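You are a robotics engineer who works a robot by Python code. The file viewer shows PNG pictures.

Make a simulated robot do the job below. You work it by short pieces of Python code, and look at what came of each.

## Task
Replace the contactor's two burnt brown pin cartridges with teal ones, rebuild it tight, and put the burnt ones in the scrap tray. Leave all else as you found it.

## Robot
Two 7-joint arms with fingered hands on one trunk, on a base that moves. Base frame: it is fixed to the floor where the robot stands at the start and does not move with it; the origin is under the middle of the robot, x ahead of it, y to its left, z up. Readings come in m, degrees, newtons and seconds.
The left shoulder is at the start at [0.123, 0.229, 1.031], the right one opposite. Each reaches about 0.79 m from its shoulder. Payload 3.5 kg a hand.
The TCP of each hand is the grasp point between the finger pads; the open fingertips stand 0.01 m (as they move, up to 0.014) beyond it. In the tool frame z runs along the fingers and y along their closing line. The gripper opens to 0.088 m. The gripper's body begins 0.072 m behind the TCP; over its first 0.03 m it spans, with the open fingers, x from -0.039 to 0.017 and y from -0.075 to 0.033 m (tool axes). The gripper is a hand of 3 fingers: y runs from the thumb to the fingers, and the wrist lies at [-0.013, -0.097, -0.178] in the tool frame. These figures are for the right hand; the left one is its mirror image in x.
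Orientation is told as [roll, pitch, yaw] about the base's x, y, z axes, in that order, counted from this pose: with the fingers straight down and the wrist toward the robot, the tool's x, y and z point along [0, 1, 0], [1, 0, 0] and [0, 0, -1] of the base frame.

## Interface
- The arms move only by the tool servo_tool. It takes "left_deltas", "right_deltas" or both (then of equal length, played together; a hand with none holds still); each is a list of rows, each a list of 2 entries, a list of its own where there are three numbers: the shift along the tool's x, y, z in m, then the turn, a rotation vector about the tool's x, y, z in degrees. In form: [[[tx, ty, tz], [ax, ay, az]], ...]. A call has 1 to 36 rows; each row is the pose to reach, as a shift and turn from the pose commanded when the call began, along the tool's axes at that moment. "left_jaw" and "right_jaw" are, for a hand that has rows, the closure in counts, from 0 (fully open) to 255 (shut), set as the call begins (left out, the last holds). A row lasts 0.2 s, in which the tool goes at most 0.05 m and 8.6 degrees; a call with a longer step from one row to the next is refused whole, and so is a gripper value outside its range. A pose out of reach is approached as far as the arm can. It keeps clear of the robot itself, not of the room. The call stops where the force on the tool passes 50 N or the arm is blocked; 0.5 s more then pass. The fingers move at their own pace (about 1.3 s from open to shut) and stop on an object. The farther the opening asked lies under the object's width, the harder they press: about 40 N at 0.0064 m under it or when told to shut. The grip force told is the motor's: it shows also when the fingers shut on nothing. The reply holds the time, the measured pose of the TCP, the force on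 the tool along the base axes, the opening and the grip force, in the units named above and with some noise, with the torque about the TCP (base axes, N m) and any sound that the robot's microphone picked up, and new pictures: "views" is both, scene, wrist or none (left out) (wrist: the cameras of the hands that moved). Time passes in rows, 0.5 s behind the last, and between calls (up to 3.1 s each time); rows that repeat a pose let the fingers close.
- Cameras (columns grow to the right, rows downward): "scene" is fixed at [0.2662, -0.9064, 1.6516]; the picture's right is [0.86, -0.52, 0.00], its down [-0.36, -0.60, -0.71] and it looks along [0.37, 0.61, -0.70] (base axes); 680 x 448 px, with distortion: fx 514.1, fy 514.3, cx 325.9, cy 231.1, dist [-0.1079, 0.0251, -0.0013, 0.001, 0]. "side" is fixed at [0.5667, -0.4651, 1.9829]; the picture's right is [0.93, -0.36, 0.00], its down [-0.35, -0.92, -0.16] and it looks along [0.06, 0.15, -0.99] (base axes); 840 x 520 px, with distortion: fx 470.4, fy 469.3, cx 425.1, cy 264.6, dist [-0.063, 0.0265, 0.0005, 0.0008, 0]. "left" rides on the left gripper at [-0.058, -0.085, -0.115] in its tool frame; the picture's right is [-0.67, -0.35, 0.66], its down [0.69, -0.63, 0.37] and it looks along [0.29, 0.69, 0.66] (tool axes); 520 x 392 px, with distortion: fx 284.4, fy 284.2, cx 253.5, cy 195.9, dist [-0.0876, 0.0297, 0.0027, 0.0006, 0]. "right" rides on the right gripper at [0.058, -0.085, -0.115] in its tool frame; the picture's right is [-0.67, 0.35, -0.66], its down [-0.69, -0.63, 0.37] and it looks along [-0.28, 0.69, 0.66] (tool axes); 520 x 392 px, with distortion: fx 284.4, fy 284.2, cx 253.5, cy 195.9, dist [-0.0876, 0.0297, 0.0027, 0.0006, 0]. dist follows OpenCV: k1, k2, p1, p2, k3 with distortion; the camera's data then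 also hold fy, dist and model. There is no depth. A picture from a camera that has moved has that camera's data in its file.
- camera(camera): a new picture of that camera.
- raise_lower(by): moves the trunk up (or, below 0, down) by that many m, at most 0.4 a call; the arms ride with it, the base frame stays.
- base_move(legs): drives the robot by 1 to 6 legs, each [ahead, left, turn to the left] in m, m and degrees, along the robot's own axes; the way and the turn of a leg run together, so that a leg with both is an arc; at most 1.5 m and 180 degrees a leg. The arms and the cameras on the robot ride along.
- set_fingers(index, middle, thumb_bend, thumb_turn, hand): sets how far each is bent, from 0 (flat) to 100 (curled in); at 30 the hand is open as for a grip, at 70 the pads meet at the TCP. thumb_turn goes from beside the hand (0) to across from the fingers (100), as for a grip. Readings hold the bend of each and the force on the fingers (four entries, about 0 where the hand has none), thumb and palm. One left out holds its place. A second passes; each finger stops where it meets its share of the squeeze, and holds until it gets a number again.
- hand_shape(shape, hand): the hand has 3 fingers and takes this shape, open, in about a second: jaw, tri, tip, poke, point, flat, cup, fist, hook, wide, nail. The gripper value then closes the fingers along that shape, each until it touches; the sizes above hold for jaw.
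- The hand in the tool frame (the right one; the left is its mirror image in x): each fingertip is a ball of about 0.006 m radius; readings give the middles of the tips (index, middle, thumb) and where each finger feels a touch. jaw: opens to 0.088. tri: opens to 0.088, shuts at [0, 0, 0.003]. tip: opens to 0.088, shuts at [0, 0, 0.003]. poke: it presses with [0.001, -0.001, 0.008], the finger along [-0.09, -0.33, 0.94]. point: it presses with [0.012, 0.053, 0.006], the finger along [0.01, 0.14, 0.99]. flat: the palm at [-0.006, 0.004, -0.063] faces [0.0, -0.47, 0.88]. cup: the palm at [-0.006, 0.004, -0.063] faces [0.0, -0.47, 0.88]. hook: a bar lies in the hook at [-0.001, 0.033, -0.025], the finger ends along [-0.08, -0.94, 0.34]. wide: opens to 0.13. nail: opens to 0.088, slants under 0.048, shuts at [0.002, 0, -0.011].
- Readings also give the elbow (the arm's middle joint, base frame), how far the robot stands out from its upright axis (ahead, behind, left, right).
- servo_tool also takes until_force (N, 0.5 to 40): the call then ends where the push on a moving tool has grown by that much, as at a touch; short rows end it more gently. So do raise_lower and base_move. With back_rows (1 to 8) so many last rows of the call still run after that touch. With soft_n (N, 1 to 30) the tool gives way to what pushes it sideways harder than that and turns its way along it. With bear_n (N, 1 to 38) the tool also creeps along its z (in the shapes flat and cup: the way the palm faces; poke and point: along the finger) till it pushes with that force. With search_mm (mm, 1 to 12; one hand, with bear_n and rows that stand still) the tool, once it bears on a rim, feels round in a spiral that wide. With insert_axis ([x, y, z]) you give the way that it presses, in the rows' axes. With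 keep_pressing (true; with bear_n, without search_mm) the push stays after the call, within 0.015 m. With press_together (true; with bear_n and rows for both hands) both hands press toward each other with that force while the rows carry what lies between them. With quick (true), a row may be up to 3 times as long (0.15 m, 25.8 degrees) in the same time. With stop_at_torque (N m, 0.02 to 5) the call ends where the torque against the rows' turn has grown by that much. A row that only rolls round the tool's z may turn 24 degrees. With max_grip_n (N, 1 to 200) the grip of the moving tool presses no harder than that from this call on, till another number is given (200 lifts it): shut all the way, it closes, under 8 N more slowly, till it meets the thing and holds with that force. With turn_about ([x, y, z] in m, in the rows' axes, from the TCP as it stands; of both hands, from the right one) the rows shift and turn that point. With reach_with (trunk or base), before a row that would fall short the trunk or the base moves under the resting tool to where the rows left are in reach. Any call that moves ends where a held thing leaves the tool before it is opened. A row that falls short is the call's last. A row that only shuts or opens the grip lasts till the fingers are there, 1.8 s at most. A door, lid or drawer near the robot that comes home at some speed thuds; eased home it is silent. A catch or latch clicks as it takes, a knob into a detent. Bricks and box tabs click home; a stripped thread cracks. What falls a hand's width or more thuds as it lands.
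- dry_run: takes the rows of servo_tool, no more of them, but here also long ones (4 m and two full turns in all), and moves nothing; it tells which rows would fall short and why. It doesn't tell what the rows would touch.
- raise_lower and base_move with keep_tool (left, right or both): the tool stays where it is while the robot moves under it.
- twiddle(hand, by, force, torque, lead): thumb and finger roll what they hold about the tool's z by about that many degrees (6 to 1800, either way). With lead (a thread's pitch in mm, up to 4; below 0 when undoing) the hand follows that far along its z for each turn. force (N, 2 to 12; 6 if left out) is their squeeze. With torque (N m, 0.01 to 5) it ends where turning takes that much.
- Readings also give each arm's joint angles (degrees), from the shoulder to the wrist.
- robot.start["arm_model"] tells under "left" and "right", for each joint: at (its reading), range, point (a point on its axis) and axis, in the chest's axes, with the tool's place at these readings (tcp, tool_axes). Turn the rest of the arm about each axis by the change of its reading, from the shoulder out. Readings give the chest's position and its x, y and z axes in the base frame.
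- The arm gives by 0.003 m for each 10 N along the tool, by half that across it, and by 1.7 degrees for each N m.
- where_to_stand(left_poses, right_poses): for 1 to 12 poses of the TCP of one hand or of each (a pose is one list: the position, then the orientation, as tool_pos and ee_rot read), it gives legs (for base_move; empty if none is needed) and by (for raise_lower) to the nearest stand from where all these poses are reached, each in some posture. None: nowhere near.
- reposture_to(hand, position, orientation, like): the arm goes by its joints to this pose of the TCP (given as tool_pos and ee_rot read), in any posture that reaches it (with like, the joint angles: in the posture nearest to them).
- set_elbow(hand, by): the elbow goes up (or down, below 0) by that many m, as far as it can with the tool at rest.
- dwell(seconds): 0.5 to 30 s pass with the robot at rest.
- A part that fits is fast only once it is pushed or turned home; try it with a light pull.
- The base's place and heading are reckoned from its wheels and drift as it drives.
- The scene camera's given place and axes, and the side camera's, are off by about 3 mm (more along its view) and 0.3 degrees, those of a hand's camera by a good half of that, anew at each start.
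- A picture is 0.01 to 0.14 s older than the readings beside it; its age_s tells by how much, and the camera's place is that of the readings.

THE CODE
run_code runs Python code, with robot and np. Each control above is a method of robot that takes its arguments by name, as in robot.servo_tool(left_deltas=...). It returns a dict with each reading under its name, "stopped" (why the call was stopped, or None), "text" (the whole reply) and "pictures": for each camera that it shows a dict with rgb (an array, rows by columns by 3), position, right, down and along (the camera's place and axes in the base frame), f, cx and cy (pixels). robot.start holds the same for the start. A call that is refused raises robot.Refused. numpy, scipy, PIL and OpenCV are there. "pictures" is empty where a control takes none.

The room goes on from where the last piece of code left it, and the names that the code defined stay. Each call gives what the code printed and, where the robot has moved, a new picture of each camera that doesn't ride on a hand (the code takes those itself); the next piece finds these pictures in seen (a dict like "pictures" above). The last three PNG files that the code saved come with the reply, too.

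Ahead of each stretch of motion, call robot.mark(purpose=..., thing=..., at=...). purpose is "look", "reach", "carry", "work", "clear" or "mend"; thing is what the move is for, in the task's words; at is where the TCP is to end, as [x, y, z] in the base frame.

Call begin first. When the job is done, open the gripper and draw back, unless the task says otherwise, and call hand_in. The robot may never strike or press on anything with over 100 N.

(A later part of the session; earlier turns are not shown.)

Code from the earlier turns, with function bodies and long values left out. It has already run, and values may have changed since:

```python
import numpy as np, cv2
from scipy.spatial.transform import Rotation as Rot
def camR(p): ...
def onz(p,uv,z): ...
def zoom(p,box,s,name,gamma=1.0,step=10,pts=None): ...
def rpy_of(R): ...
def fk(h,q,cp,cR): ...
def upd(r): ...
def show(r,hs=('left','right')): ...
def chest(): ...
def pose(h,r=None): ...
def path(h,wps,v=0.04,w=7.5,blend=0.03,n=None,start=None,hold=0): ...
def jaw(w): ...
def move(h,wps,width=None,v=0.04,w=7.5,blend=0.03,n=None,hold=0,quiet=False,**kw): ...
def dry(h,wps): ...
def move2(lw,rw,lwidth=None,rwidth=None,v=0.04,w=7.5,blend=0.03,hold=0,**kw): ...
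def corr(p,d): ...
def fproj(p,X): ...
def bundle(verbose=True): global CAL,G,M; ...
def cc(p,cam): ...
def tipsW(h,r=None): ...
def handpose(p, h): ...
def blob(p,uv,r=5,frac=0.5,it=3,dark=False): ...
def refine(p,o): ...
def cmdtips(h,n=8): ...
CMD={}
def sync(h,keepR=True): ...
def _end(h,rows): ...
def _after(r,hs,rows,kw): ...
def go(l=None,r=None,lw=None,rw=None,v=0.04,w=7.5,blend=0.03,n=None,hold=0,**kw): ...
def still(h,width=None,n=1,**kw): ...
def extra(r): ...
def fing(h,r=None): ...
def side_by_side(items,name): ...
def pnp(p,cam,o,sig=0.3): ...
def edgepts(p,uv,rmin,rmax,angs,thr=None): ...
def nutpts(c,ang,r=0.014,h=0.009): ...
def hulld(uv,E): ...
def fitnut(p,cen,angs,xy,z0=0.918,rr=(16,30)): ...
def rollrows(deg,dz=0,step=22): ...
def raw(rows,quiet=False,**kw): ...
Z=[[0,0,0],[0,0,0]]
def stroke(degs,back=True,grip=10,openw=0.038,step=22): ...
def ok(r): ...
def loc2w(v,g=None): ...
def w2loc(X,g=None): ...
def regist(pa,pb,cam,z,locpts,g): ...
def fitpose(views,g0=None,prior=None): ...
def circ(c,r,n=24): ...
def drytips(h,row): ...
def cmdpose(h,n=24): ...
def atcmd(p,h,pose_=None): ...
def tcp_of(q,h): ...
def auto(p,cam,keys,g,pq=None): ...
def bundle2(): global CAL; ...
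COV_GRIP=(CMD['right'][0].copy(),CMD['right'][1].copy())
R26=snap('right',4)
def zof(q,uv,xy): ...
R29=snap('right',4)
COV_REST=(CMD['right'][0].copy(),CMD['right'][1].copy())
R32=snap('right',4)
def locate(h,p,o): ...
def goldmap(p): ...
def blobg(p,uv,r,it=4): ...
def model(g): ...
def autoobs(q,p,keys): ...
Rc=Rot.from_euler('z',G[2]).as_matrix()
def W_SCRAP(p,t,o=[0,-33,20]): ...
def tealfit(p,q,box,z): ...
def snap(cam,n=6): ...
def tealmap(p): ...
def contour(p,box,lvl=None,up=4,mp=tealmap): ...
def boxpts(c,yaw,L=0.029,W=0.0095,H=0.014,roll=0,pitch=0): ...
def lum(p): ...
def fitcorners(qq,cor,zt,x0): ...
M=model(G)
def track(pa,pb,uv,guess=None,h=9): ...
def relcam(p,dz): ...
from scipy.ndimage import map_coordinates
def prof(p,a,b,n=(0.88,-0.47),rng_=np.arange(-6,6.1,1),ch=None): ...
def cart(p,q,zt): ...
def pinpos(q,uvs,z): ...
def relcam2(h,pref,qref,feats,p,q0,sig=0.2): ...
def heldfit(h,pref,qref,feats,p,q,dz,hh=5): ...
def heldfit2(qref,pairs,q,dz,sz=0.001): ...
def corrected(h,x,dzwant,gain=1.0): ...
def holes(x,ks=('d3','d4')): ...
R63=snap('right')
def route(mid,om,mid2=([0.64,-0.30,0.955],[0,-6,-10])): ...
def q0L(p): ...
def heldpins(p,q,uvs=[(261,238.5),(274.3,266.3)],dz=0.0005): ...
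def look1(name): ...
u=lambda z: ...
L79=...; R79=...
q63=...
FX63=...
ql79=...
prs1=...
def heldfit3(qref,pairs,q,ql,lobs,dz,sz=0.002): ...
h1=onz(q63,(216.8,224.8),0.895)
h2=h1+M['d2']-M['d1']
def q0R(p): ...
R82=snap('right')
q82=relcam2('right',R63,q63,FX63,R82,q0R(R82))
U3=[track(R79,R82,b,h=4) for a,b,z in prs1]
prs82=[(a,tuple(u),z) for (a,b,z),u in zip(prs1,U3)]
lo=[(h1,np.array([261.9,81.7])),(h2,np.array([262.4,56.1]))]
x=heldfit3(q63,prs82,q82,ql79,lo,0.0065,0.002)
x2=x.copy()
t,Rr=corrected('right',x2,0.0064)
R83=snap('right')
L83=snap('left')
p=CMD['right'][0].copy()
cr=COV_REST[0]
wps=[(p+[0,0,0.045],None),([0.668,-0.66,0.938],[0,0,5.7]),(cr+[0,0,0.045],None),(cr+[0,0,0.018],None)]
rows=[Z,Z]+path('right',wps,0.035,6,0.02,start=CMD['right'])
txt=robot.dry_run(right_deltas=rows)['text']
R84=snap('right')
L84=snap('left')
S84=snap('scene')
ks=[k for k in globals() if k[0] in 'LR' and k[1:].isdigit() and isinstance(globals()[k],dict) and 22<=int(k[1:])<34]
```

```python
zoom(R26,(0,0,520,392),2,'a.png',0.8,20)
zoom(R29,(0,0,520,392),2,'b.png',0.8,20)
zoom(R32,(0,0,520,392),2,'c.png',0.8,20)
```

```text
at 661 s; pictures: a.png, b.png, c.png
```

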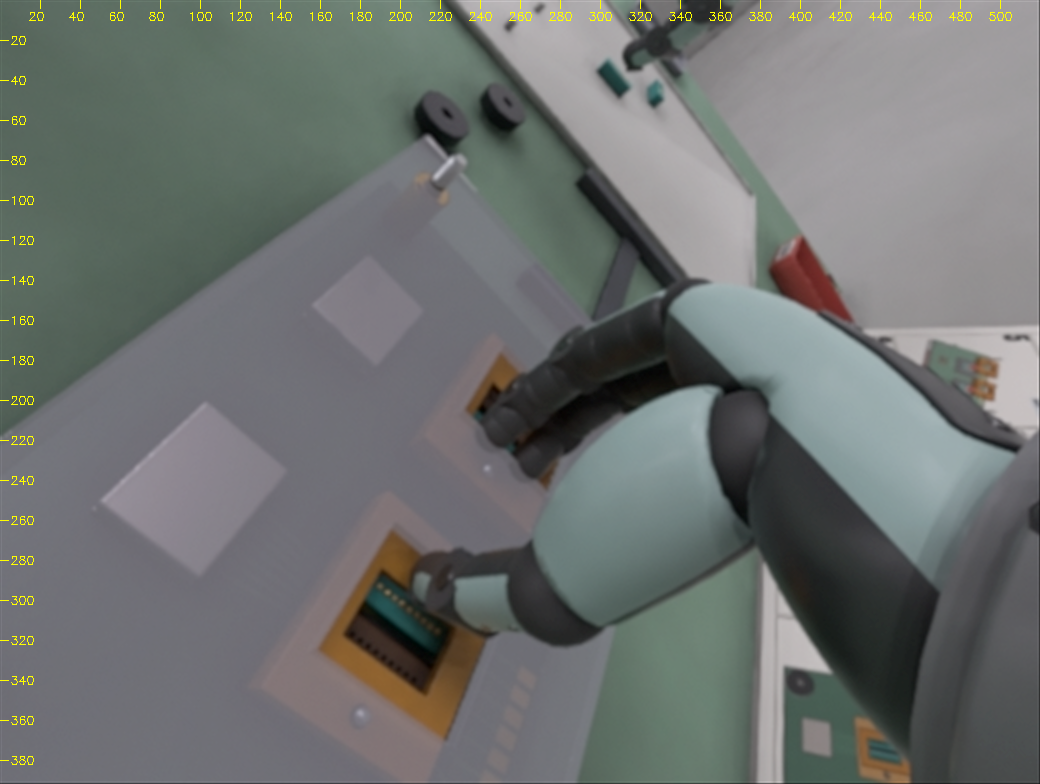

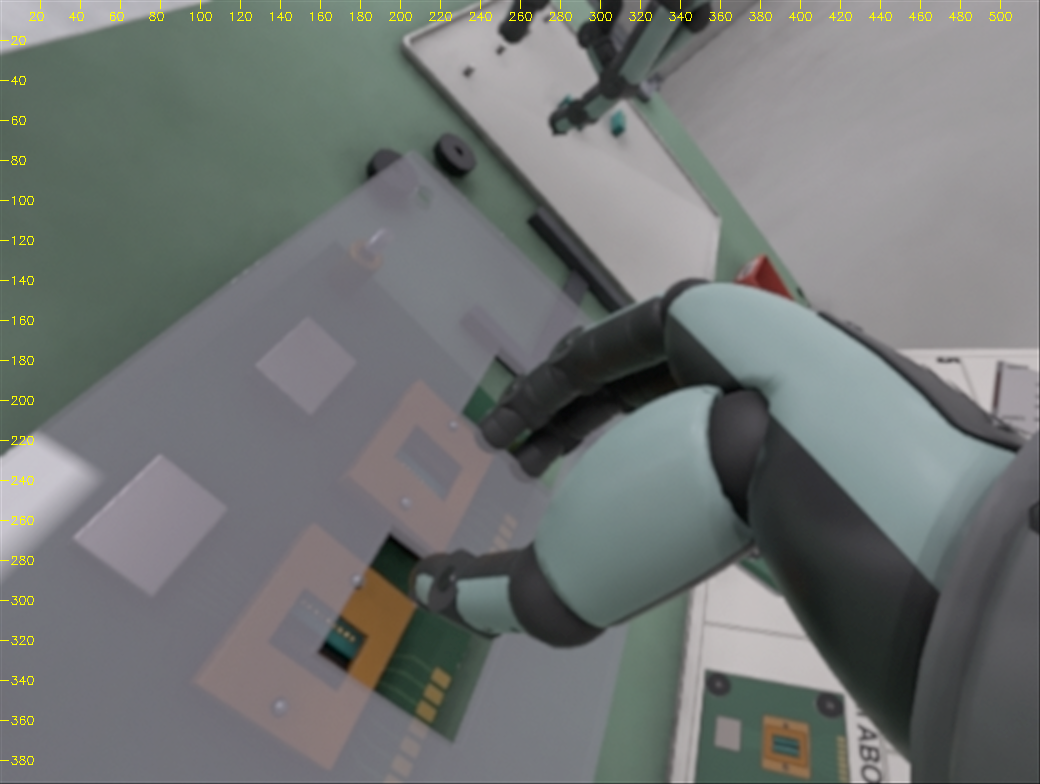

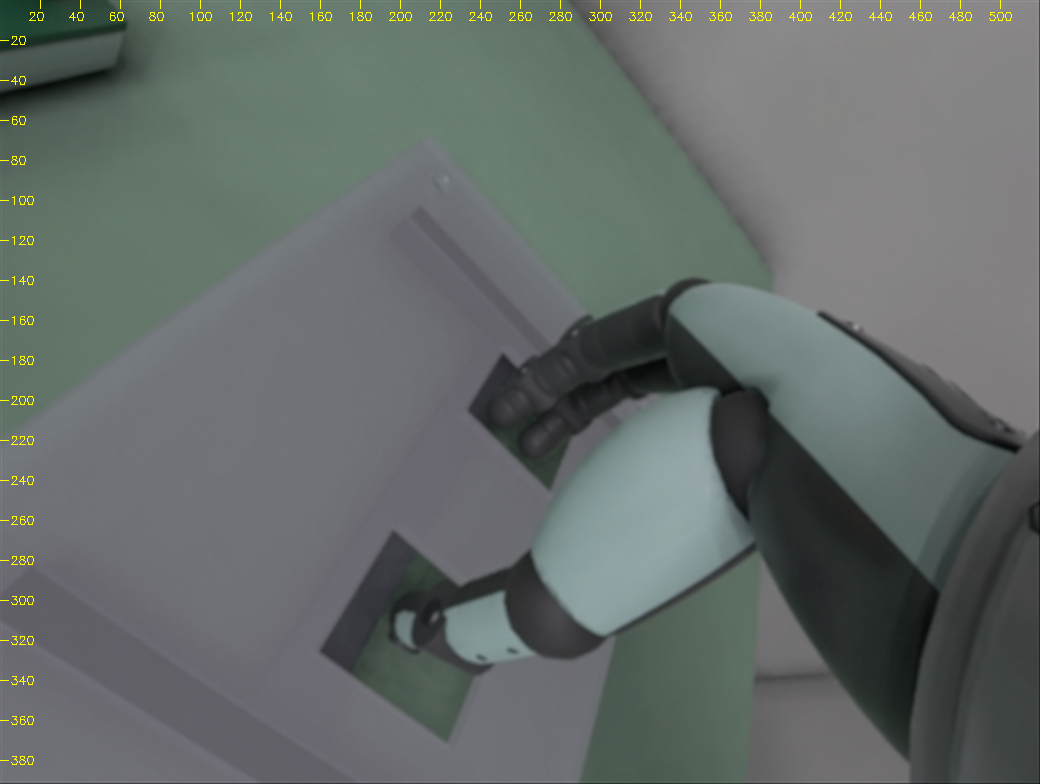

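```python
t=COV_REST[0]+COV_REST[1]@np.array([0.0012,0,0]);print(t)
robot.mark(purpose='reach',thing='cover',at=t.tolist())
r=go(r=[(t+[0,0,0.008],None),(t,None)],v=0.005,blend=0,until_force=4)
R85=snap('right')
side_by_side([(R32,(140,160,300,385),4,0.7,10),(R85,(140,160,300,385),4,0.7,10)],'a.png')
```

```text
[ 0.6822 -0.7263  0.8761]
t 662.5 stopped: None
  right [0.6832, -0.7264, 0.8769] [-0.3, -0.1, 5.6] F [-0.6, -0.9, -0.8] T [0.03, 0.02, 0.01] w 0.0555 g 0.0 q [71.3, 70.8, -64.8, 90.3, 80.4, -58.9, 54.4]
   cmd {'right': array([ 0.6817, -0.7262,  0.8768])}
at 663 s; pictures: scene, side, a.png
```

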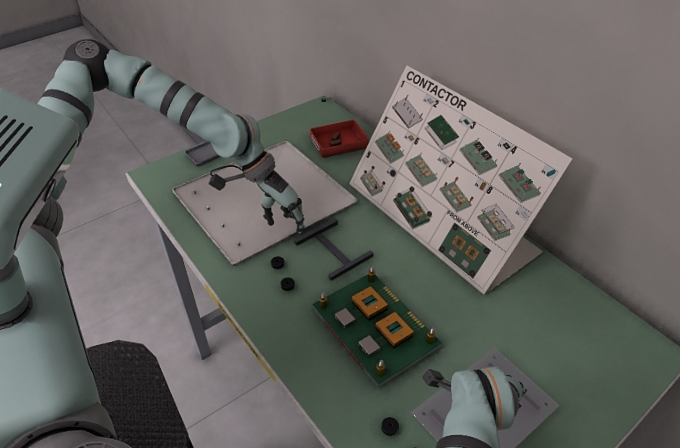

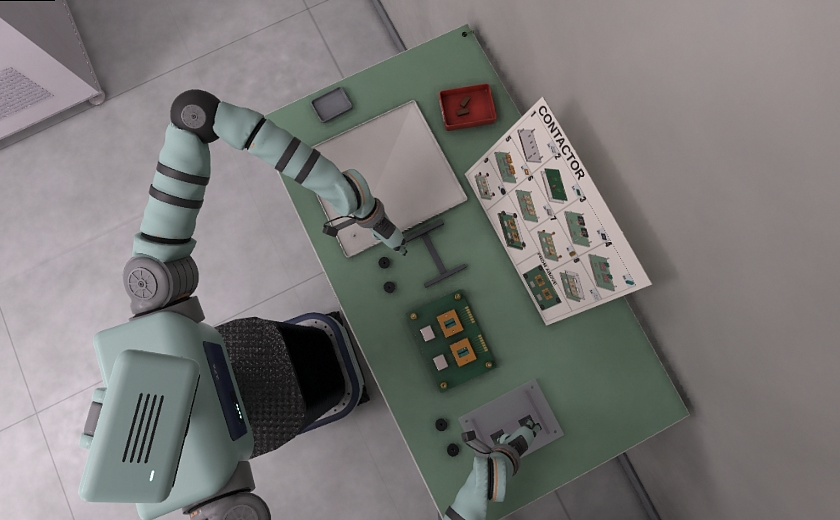

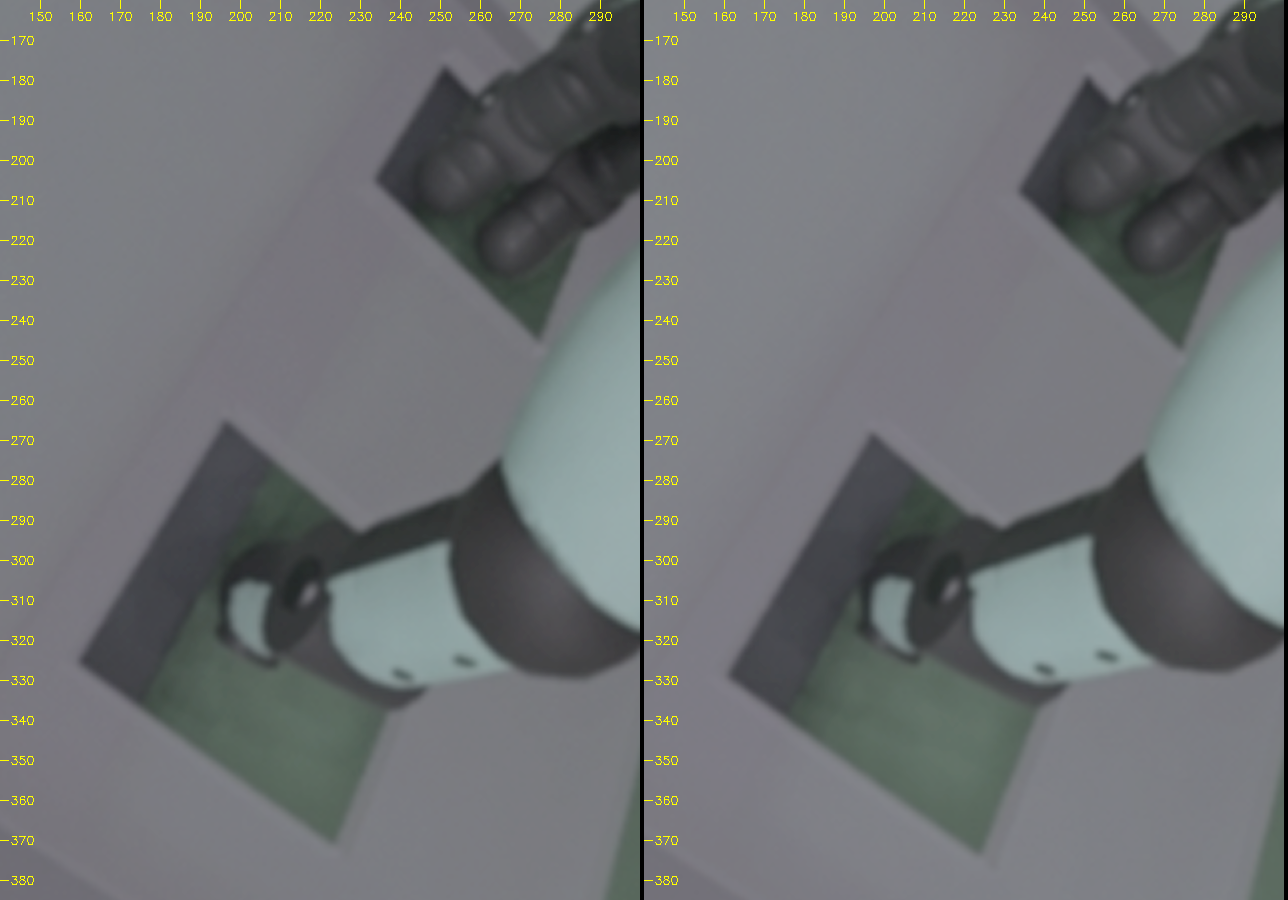

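```python
p=CMD['right'][0].copy()
robot.mark(purpose='carry',thing='cover',at=[COV_GRIP[0][0],COV_GRIP[0][1],0.925])
r=still('right',0,3,max_grip_n=28);fing('right')
R86=snap('right')
# plan the carry
cg=COV_GRIP[0]+COV_GRIP[1]@np.array([0.0012,0,0]);yg=rpy_of(COV_GRIP[1])[2]
wps=[(p+[0,0,0.07],None),([0.655,-0.60,0.955],[0,0,55]),(cg+[0,-0.005,0.05],[0,0,yg]),(cg+[0,0,0.036],None)]
rows=path('right',wps,0.025,6,0.025,start=CMD['right']);txt=robot.dry_run(right_deltas=rows)['text'];print(len(rows),txt)
# swept corners of the cover
CC=np.array([[sx*0.072,sy*0.100,0.902] for sx in(-1,1) for sy in(-1,1)]);CCw=np.array([loc2w(c) for c in CC]);CCt=(CCw-cg)@COV_GRIP[1]
P0,R0_=CMD['right'];mx=[]
for sh,rv in rows:
    pp=P0+R0_@np.array(sh);RR=R0_@Rot.from_rotvec(np.radians(rv)).as_matrix();W=pp+CCt@RR.T;mx.append([W[:,0].max(),W[:,1].max(),W[:,2].min(),W[:,0].min()])
print(np.round(mx,3))
side_by_side([(R26,(140,50,300,385),3,0.7,10),(R86,(140,50,300,385),3,0.7,10)],'a.png')
```

```text
t 664.2 stopped: None
  right [0.6832, -0.7264, 0.8768] [-0.3, -0.1, 5.6] F [0.1, -0.2, -0.6] T [0.02, -0.01, -0.05] w 0.0289 g 27.8 q [71.3, 70.8, -64.8, 90.4, 80.3, -58.9, 54.4]
   >> left_mean force: [0.09, -0.1, -0.2]
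   >> right_mean force: [0.3, 0.05, 0.14]
   >> right_touch: [[0.0059, 0.0175, 0.0027], [-0.0094, 0.0185, 0.0037], [0.0002, -0.0203, 0.0029]]
   right tips [[0.0068, 0.021, 0.0029], [-0.0091, 0.0221, 0.0035], [0.0001, -0.0256, 0.0029]] ff [17.1, 10.1, 0.1, 0.1, 27.1, 0.0] bend [56.0, 56.0, 55.0, 100.0]
20 every row is in reach
right fingertips at the last pose, as now bent (base frame): [[0.626, -0.463, 0.937], [0.643, -0.461, 0.937], [0.635, -0.509, 0.937]]
[[ 0.787 -0.635  0.885  0.574]
 [ 0.787 -0.635  0.907  0.574]
 [ 0.787 -0.635  0.931  0.574]
 [ 0.788 -0.623  0.944  0.569]
 [ 0.789 -0.6    0.946  0.56 ]
 [ 0.789 -0.578  0.947  0.552]
 [ 0.788 -0.557  0.948  0.545]
 [ 0.785 -0.537  0.949  0.539]
 [ 0.781 -0.518  0.95   0.535]
 [ 0.776 -0.501  0.951  0.532]
 [ 0.77  -0.485  0.952  0.531]
 [ 0.763 -0.47   0.952  0.531]
 [ 0.754 -0.455  0.952  0.532]
 [ 0.744 -0.441  0.952  0.534]
 [ 0.734 -0.428  0.952  0.537]
 [ 0.722 -0.417  0.952  0.542]
 [ 0.71  -0.406  0.952  0.548]
 [ 0.698 -0.396  0.952  0.553]
 [ 0.701 -0.384  0.944  0.547]
 [ 0.701 -0.381  0.938  0.547]]
at 664 s; pictures: scene, side, a.png
```

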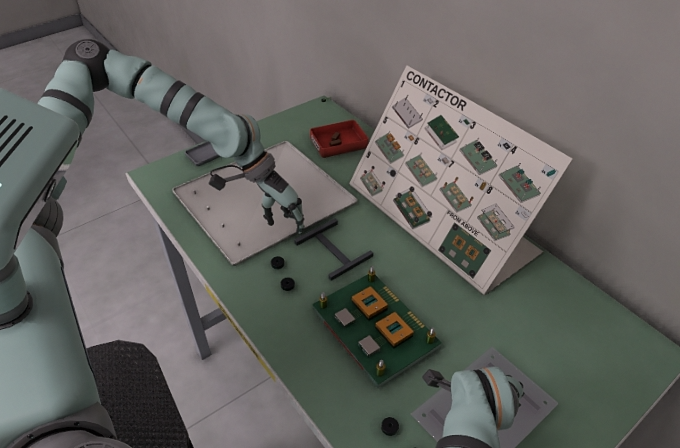

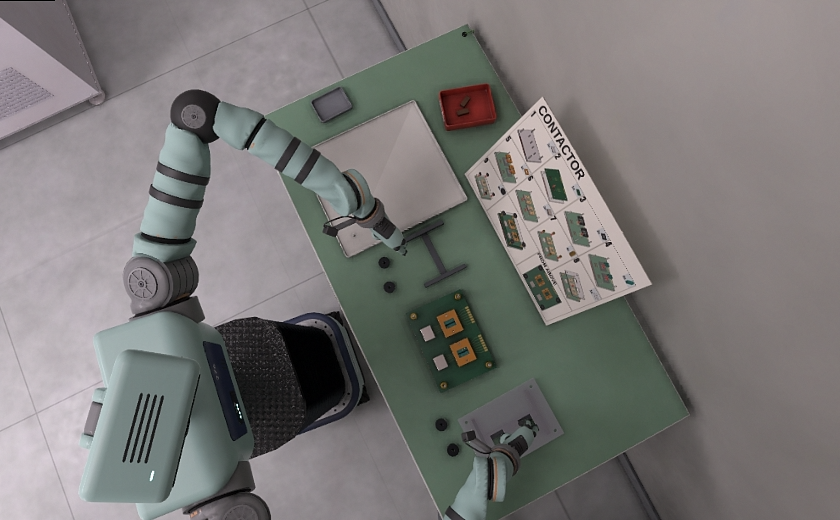

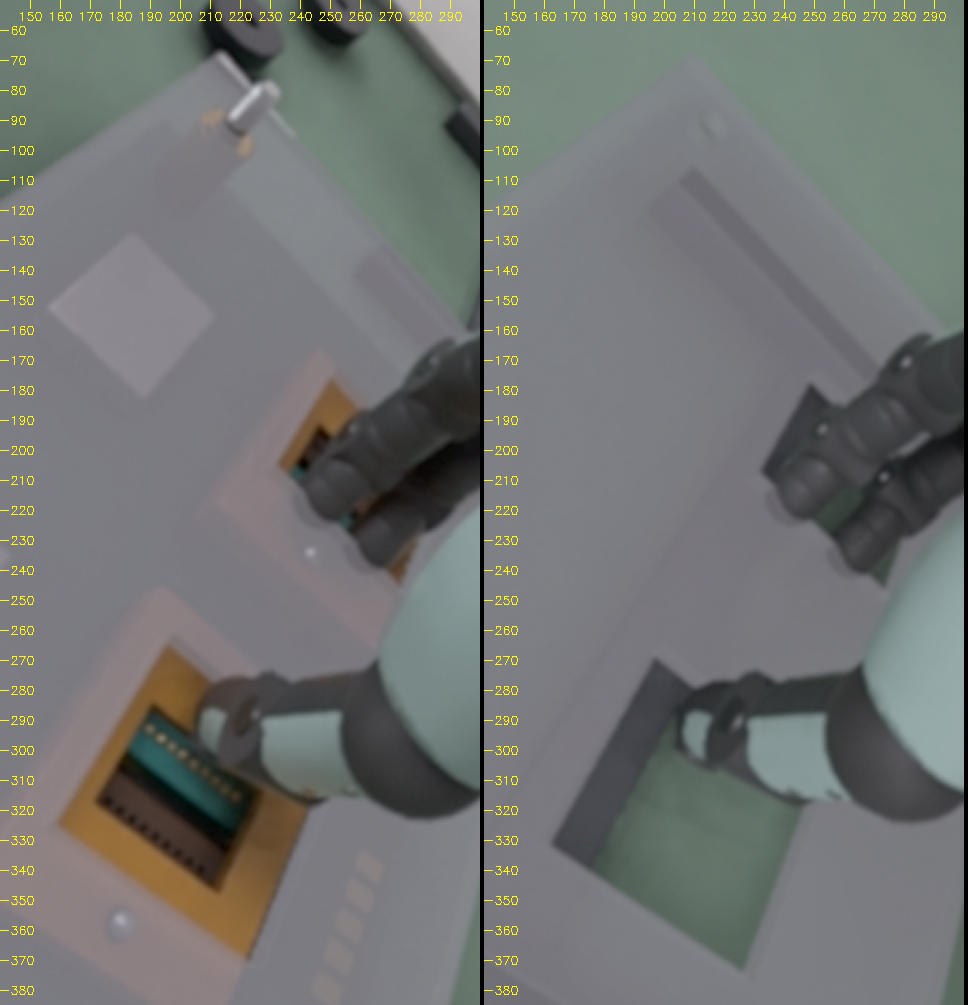

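```python
wps=[(p+[0,0,0.07],None),([0.655,-0.60,0.953],[0,0,55]),(cg+[0,-0.004,0.046],[0,0,yg]),(cg+[0,0,0.027],None)]
r=go(r=wps,v=0.022,w=5.5,blend=0.022);fing('right')
R87=snap('right',10);L87=snap('left',10)
zoom(R87,(0,0,520,392),2,'a.png',0.8,20)
zoom(L87,(180,0,380,160),5,'b.png',0.8,10)
```

```text
t 669.7 stopped: None
  right [0.6342, -0.4844, 0.9318] [-0.5, 0.3, 93.0] F [0.5, -1.0, -1.4] T [0.0, -0.02, -0.03] w 0.0273 g 28.0 q [82.0, 42.3, -55.6, 73.4, 130.8, -86.5, -25.5]
   >> right_touch: [[0.0061, 0.0186, 0.0031], [-0.0084, 0.0183, 0.0026], [0.0014, -0.0221, 0.0025]]
   cmd {'right': array([ 0.6336, -0.484 ,  0.9315])}
   right tips [[0.0063, 0.0213, 0.0028], [-0.0088, 0.0216, 0.0025], [0.0016, -0.0248, 0.003]] ff [18.7, 9.3, 0.0, 0.2, 28.1, 0.0] bend [56.0, 56.0, 55.0, 99.0]
at 670 s; pictures: scene, side, a.png, b.png
```

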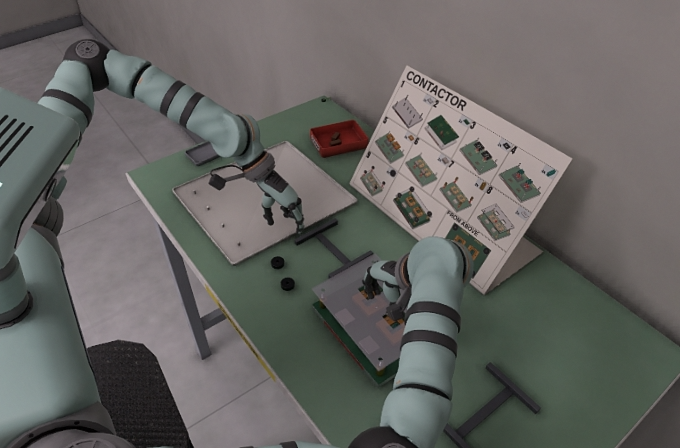

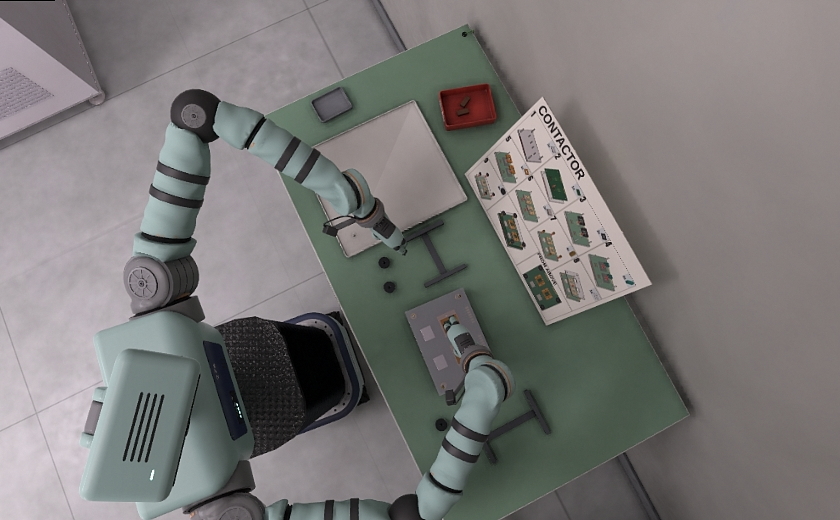

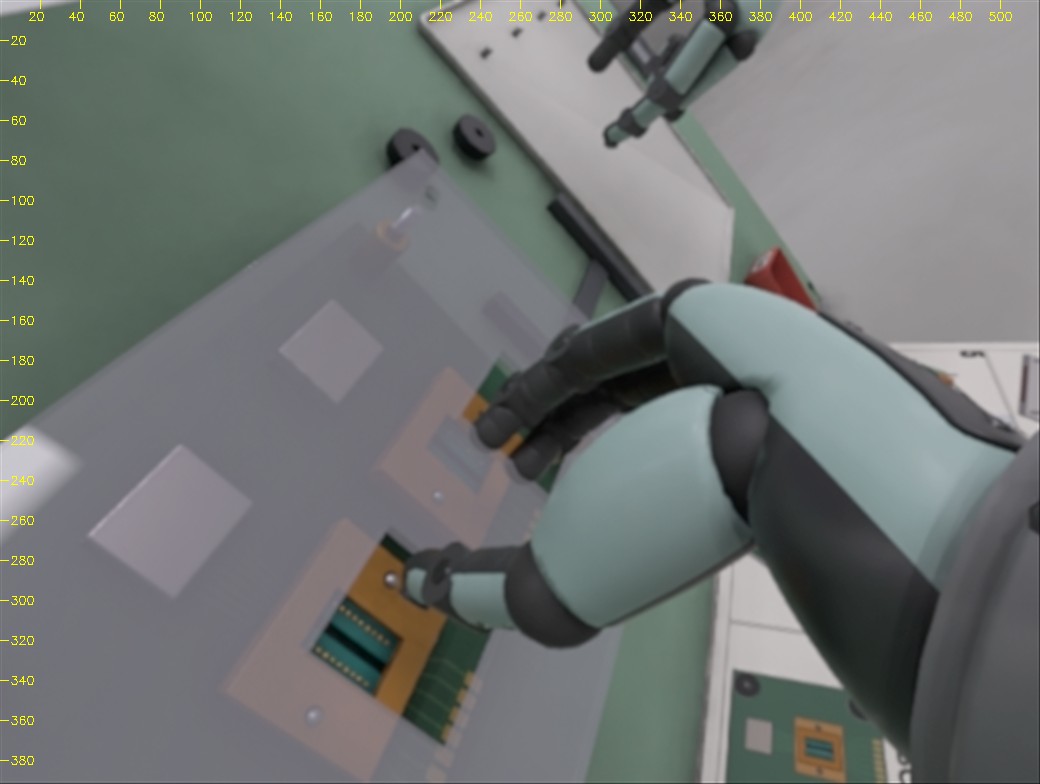

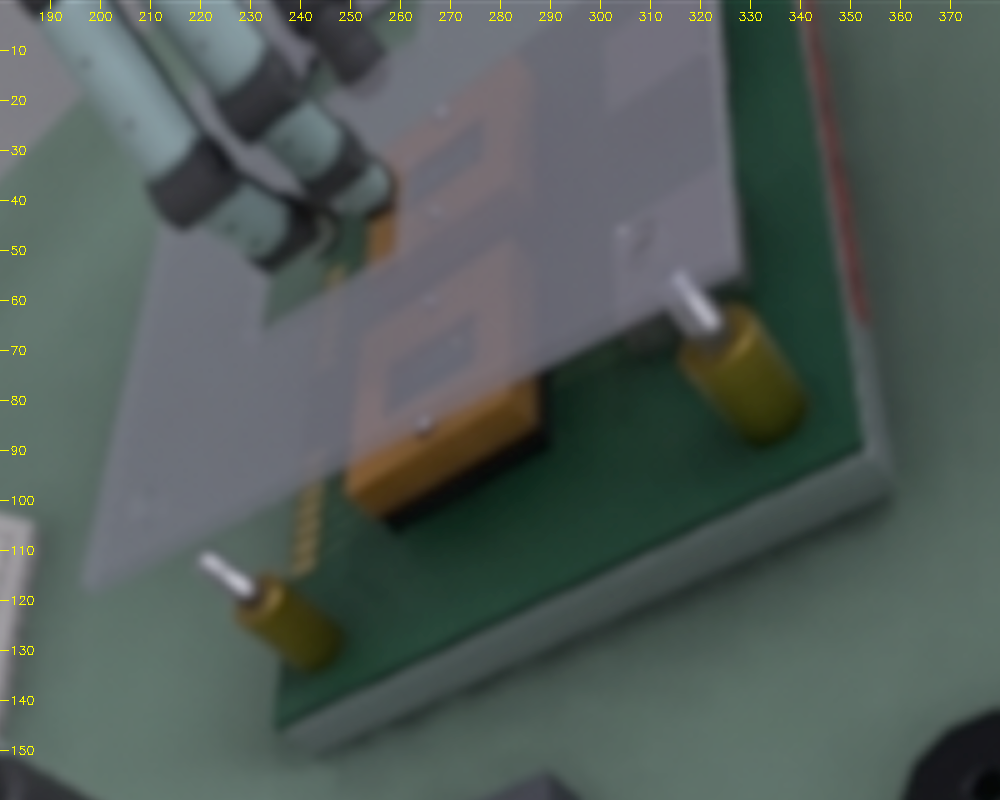

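```python
side_by_side([(R26,(195,55,255,125),8,0.8,5),(R87,(185,62,245,132),8,0.8,5)],'a.png')
side_by_side([(R26,(150,255,250,380),6,0.8,5),(R87,(150,255,250,380),6,0.8,5)],'b.png')
side_by_side([(R26,(222,168,285,252),8,0.8,5),(R87,(222,168,285,252),8,0.8,5)],'c.png')
```

```text
at 670 s; pictures: a.png, b.png, c.png
```

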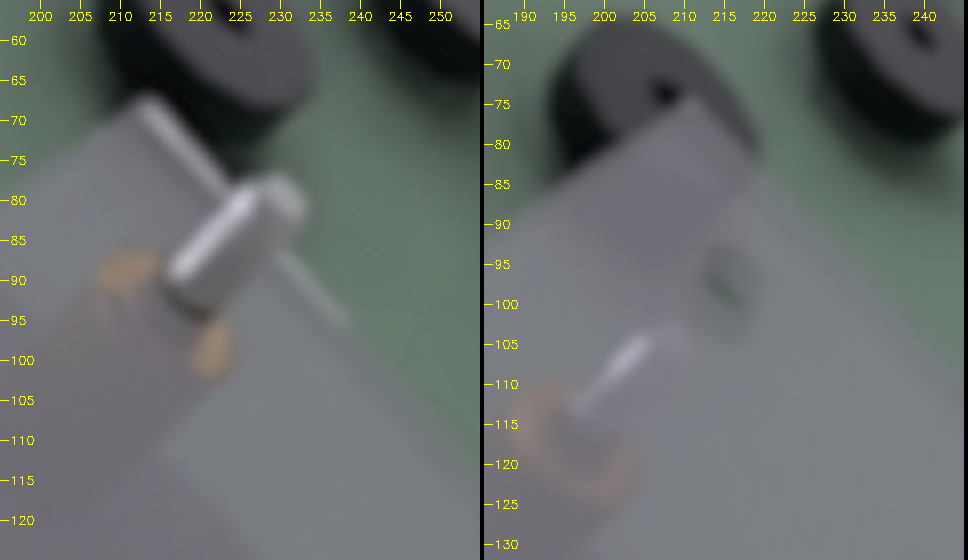

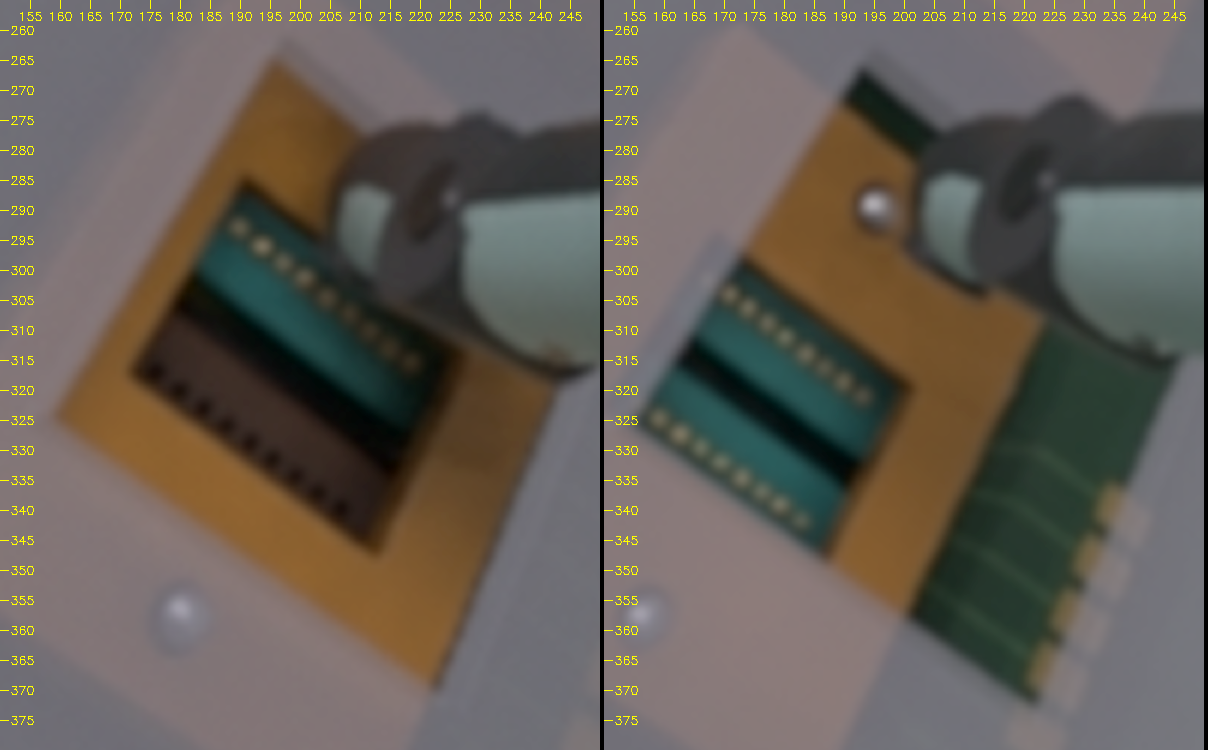

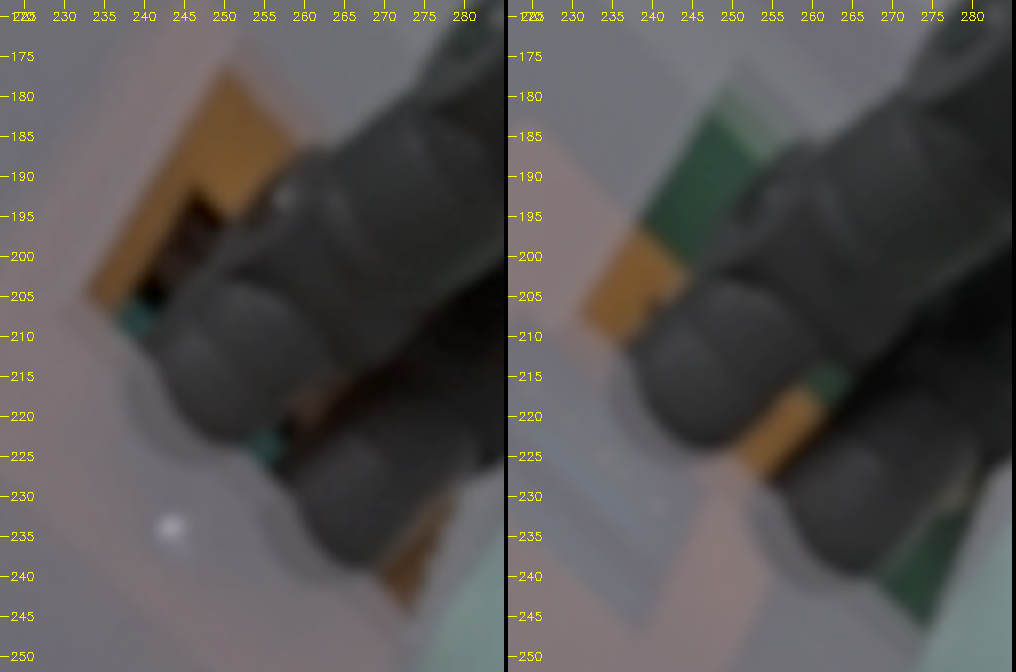

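```python
q26=pnp(atcmd(R26,'right',COV_GRIP),'right',{'A':(229.7,80.2),'d4':(180,358),'d2':(243.6,234.5),'sh2':(188,183),'sh1':(211.5,155.3)})
print(tcp_of(q26,'right')[0])
FX26=[((180,358),0.8954),((243.6,234.5),0.8954),((103,201),0.889),((51,250.5),0.889),((143.5,234.5),0.889),((99.5,287.5),0.889),((156,152.5),0.889),((188,183),0.889),((211.5,155.3),0.889),((184,128),0.889),((127.5,342),0.895)]
q87=relcam2('right',R26,q26,FX26,R87,q0R(R87))
print('stud A in 87',fproj(q87,M['A'][None]),'d3',fproj(q87,M['d3'][None]))
cA=onz(q26,(213.5,66.3),0.904);print(w2loc(cA))
zoom(R87,(30,60,300,385),3,'a.png',0.8,20,pts=fproj(q87,np.array([onz(q26,u,z) for u,z in FX26]+[M['A'],M['d3']])))
zoom(R26,(30,60,300,385),3,'b.png',0.8,20,pts=[u for u,z in FX26])
a=L87['rgb'].astype(float);g=a.mean(2);import scipy.ndimage as ni
def enh(p,gain=5,s=6):
    a=p['rgb'].astype(float);b=ni.gaussian_filter(a,(s,s,0));return np.clip(110+(a-b)*gain,0,255).astype(np.uint8)
side_by_side([(enh(L87),(190,88,240,128),11,1,5),(enh(L87),(290,30,340,70),11,1,5)],'c.png')
```

```text
pnp [ 0.0006  0.0004  0.0007  0.0005 -0.0013 -0.0011] 1.05
[ 0.6355 -0.4834  0.9042]
tcp [ 0.6339 -0.4832  0.9313] [-0.04  0.17 92.94] res [0.3 0.1 0.1 0.1 0.2 0.2 0.5 0.1 0.2 0.2 1.3]
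stud A in 87 [[208.2326 105.7248]] d3 [[195.4236 290.0212]]
[-0.072   0.1002  0.904 ]
at 670 s; pictures: a.png, b.png, c.png
```

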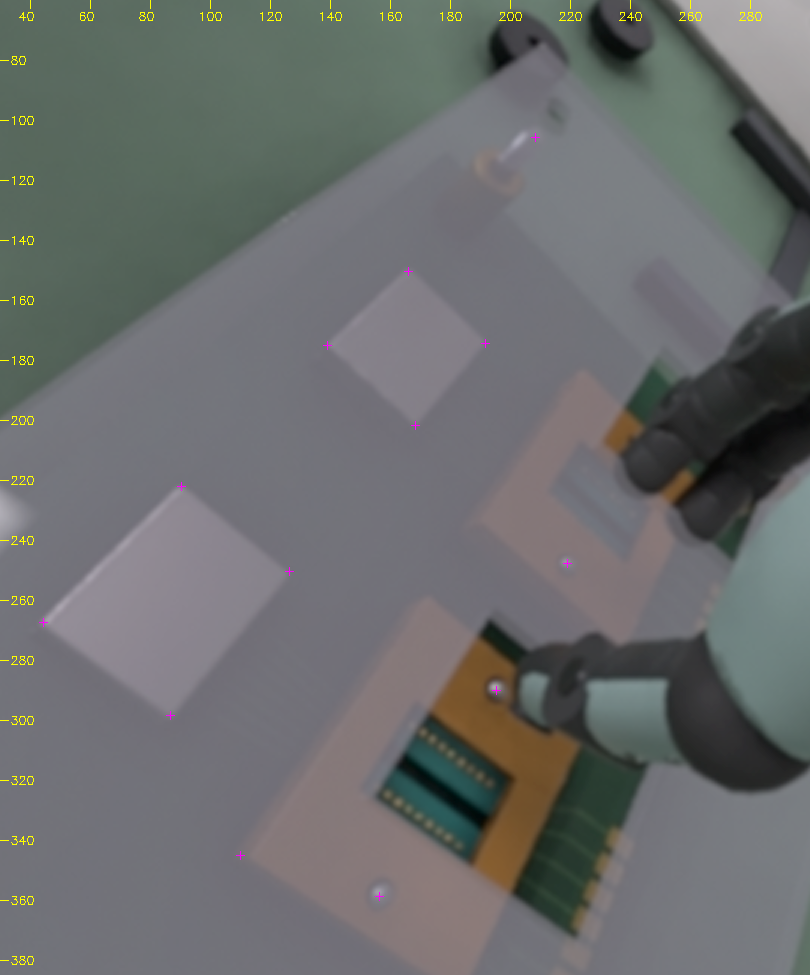

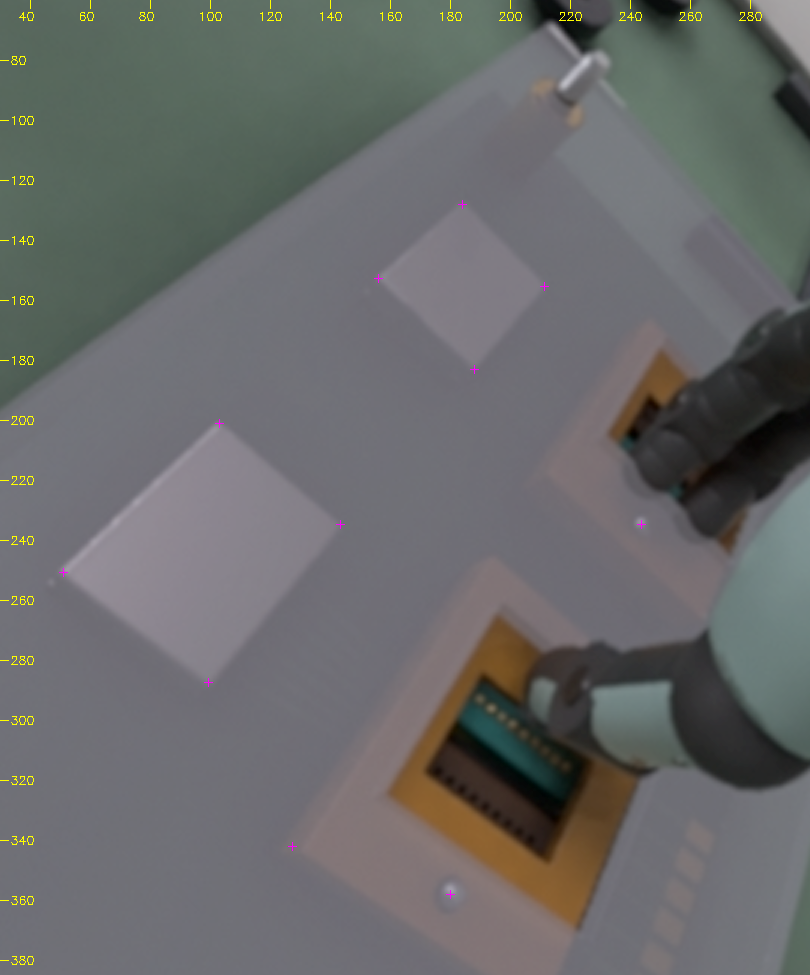

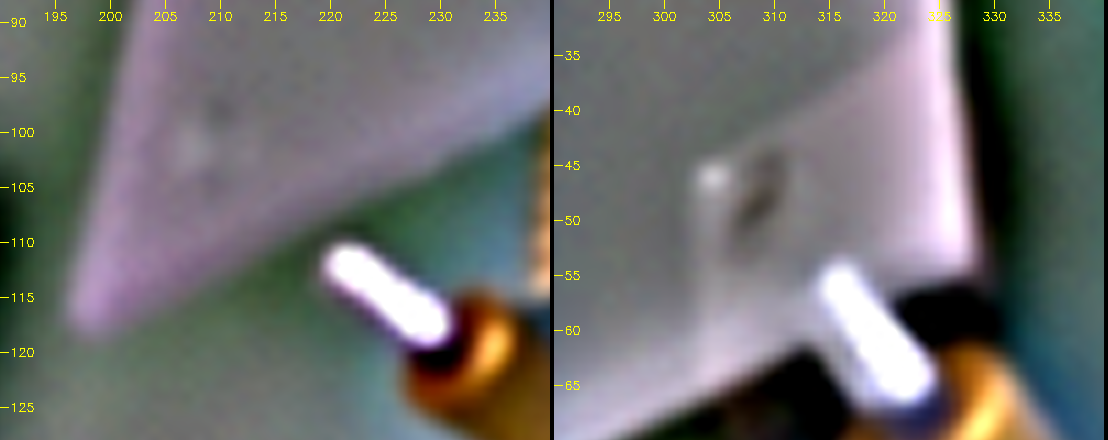

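```python
from scipy.spatial import ConvexHull
CEN=loc2w([0,0,0.900])
ql87=pnp(atcmd(L87,'left'),'left',{'A':(315,55.3)+ (track(L79,L87,(319,62),h=4)-np.array([319,62]))*0,'B':track(L79,L87,(222,112.3),h=4)-[1.2,1.0],'brdB':track(L79,L87,(234.7,146),h=6),'p1':track(L79,L87,(240.7,113),h=4)})
print([(track(L79,L87,u,h=6)-u).round(2) for u in[(333,84),(243,130),(234.7,146),(355,95)]])
ql87=ql79
prsC=[((213.5,66.3),(211,73.3),0.904),((195.8,264.7),(193.3,266),0.901),((158.8,324.3),(155.3,326),0.904),((223,370.3),(222.3,372.7),0.901),((250.3,176),(249.8,178.5),0.901),((232.3,205.2),(230.7,207.3),0.904),((273.5,245.3),(274.3,247.2),0.901)]
BOX=np.array([loc2w([sx*0.072,sy*0.1002,z]) for z in(0.900,0.904) for sx in(-1,1) for sy in(-1,1)])
x=heldfit3(q26,prsC,q87,ql87,[(loc2w([-0.072,0.1002,0.900]),(329,56.3)),(loc2w([0.072,0.1002,0.902]),(197.3,118))],0.027,0.003)
def mod(x,X): return CEN+x[:3]+Rot.from_rotvec(x[3:]).apply(X-CEN)
def holesC(x):
    for k in 'ABCD':
        X=np.r_[M[k][:2],0.900];print(k,(mod(x,X)-X).round(4),end='  ')
    print()
holesC(x)
def edgepts(p,q,x,excl=(),rng_=2.5,step=4,thr=2.0):
    im=p['rgb'].astype(float);X=mod(x,BOX);c=(X-q['position'])@camR(q).T;uv=c[:,:2]/c[:,2:]
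    # silhouette edges by face visibility
    E=[(0,1),(2,3),(0,2),(1,3),(4,5),(6,7),(4,6),(5,7)];R_=Rot.from_rotvec(x[3:]).as_matrix()@Rc;out=[]
    for i,j in E:
        mid=(X[i]+X[j])/2;l=(mid-mod(x,CEN[None])[0])@R_;n1=R_[:,2]*(1 if i>=4 else -1)
        n2=R_[:,0]*np.sign(l[0]) if abs(l[0])>0.05 else R_[:,1]*np.sign(l[1])
        v=q['position']-mid
        if (v@n1>0)==(v@n2>0): continue
        ss=np.linspace(0.02,0.98,200);P=X[i]+ss[:,None]*(X[j]-X[i]);cz=(P-q['position'])@camR(q).T
        okk=(cz[:,2]>0.03)&(np.hypot(cz[:,0],cz[:,1])/np.maximum(cz[:,2],1e-3)<1.25)
        if okk.sum()<5: continue
        U=fproj(q,P);last=None
        for k in range(1,199):
            if not okk[k-1:k+2].all(): continue
            u=U[k];H,Wd=im.shape[:2]
            if not(6<u[0]<Wd-7 and 6<u[1]<H-7):continue
            if any(b[0]<u[0]<b[2] and b[1]<u[1]<b[3] for b in excl):continue
            if last is not None and np.linalg.norm(u-last)<step: continue
            last=u;t=U[k+1]-U[k-1];t/=np.linalg.norm(t);n=np.array([-t[1],t[0]])
            s=np.arange(-rng_-1,rng_+1.01,0.25);PP=u+s[:,None,None]*n+np.linspace(-2,2,5)[None,:,None]*t
            v=np.stack([map_coordinates(im[...,c],[PP[...,1],PP[...,0]],order=1).mean(1) for c in range(3)],1)
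            g=np.linalg.norm(v[8:]-v[:-8],axis=1)/2;m=np.argmax(g)
            if g[m]<thr or m in(0,len(g)-1):continue
            w=np.clip(g-0.6*g[m],0,None);off=(w*s[4:-4]).sum()/w.sum()
            out.append((BOX[i]+ss[k]*(BOX[j]-BOX[i]),u+off*n,n,(i,j),off))
    return out
EXR=[(270,130,520,312),(190,60,222,86),(0,205,45,260)]
eR=edgepts(R87,q87,x,EXR);eL=edgepts(L87,ql87,x,[(190,0,216,50),(245,72,292,95),(305,53,326,70)])
e26=edgepts(R26,q26,np.zeros(6),[(270,130,520,312),(205,60,240,98)])
def summ(e):
    for k in sorted(set(a[3] for a in e)):
        o=np.array([a[4] for a in e if a[3]==k]);print(k,len(o),np.round(np.median(o),2),np.round(o[::max(1,len(o)//8)],1))
summ(e26);print();summ(eR);print();summ(eL)
zoom(R87,(0,50,330,392),3,'a.png',0.8,20,pts=[a[1] for a in eR]);zoom(L87,(180,0,380,160),5,'b.png',0.8,10,pts=[a[1] for a in eL])
```

```text
pnp [-0.0009 -0.0006 -0.     -0.0019  0.001  -0.0032] 0.93
[array([ 0.12, -0.08]), array([ 0.51, -0.04]), array([-0.25,  0.04]), array([ 0.16, -0.05])]
held: d [-0.0012 -0.0004  0.0258] rot [-0.06 -3.99 -1.11] sd [0.0001 0.0002 0.0003] [0.23 0.19 0.1 ] res [0.7 0.4 1.  0.1 0.4 0.2 0.3] [[-0.8, -2.3], [-0.7, 1.0]]
A [0.0006 0.0008 0.0216]  B [ 0.0004 -0.0014  0.0294]  C [-0.0029 -0.0016  0.0301]  D [-0.0028  0.0006  0.0223]  
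(4, 5) 50 0.5 [0.3 0.4 0.3 0.5 0.5 0.6 0.7 0.7 0.7]
(5, 7) 10 0.55 [0.3 0.6 0.6 0.5 0.6 0.7 0.5 0.7 0.5 0.5]
(6, 7) 15 -1.31 [-1.3 -1.4 -1.4 -1.5 -1.4 -1.3 -1.3 -1.3 -1.3 -1.3 -1.4 -1.3 -1.3 -1.3 -1.1]

(4, 5) 43 0.2 [-0.1  0.   0.1  0.1  0.2 -0.1  0.6  0.8  1. ]
(5, 7) 15 0.02 [-0.4 -0.4 -0.2 -0.2 -0.  -0.  -0.   0.   0.1  0.4  0.3  0.3  0.1  0.2  0.1]
(6, 7) 15 -1.93 [-2.  -2.  -2.  -2.  -2.  -1.9 -2.  -1.9 -1.9 -1.8 -1.9 -1.8 -1.8 -1.8 -1.7]

(0, 1) 10 0.03 [-0.  -0.1 -0.1  0.1  0.2  0.1  0.1  0.2 -0.  -0. ]
(1, 3) 14 0.37 [-0.1 -0.1 -0.1 -0.1  0.3  0.6  0.4  0.3  0.4  0.5  0.8  0.7  0.9  1. ]
(6, 7) 20 -0.56 [-0.8 -0.1 -0.6 -0.6 -0.6 -0.6 -0.5 -0.5 -0.6 -0.4]
at 670 s; pictures: a.png, b.png
```

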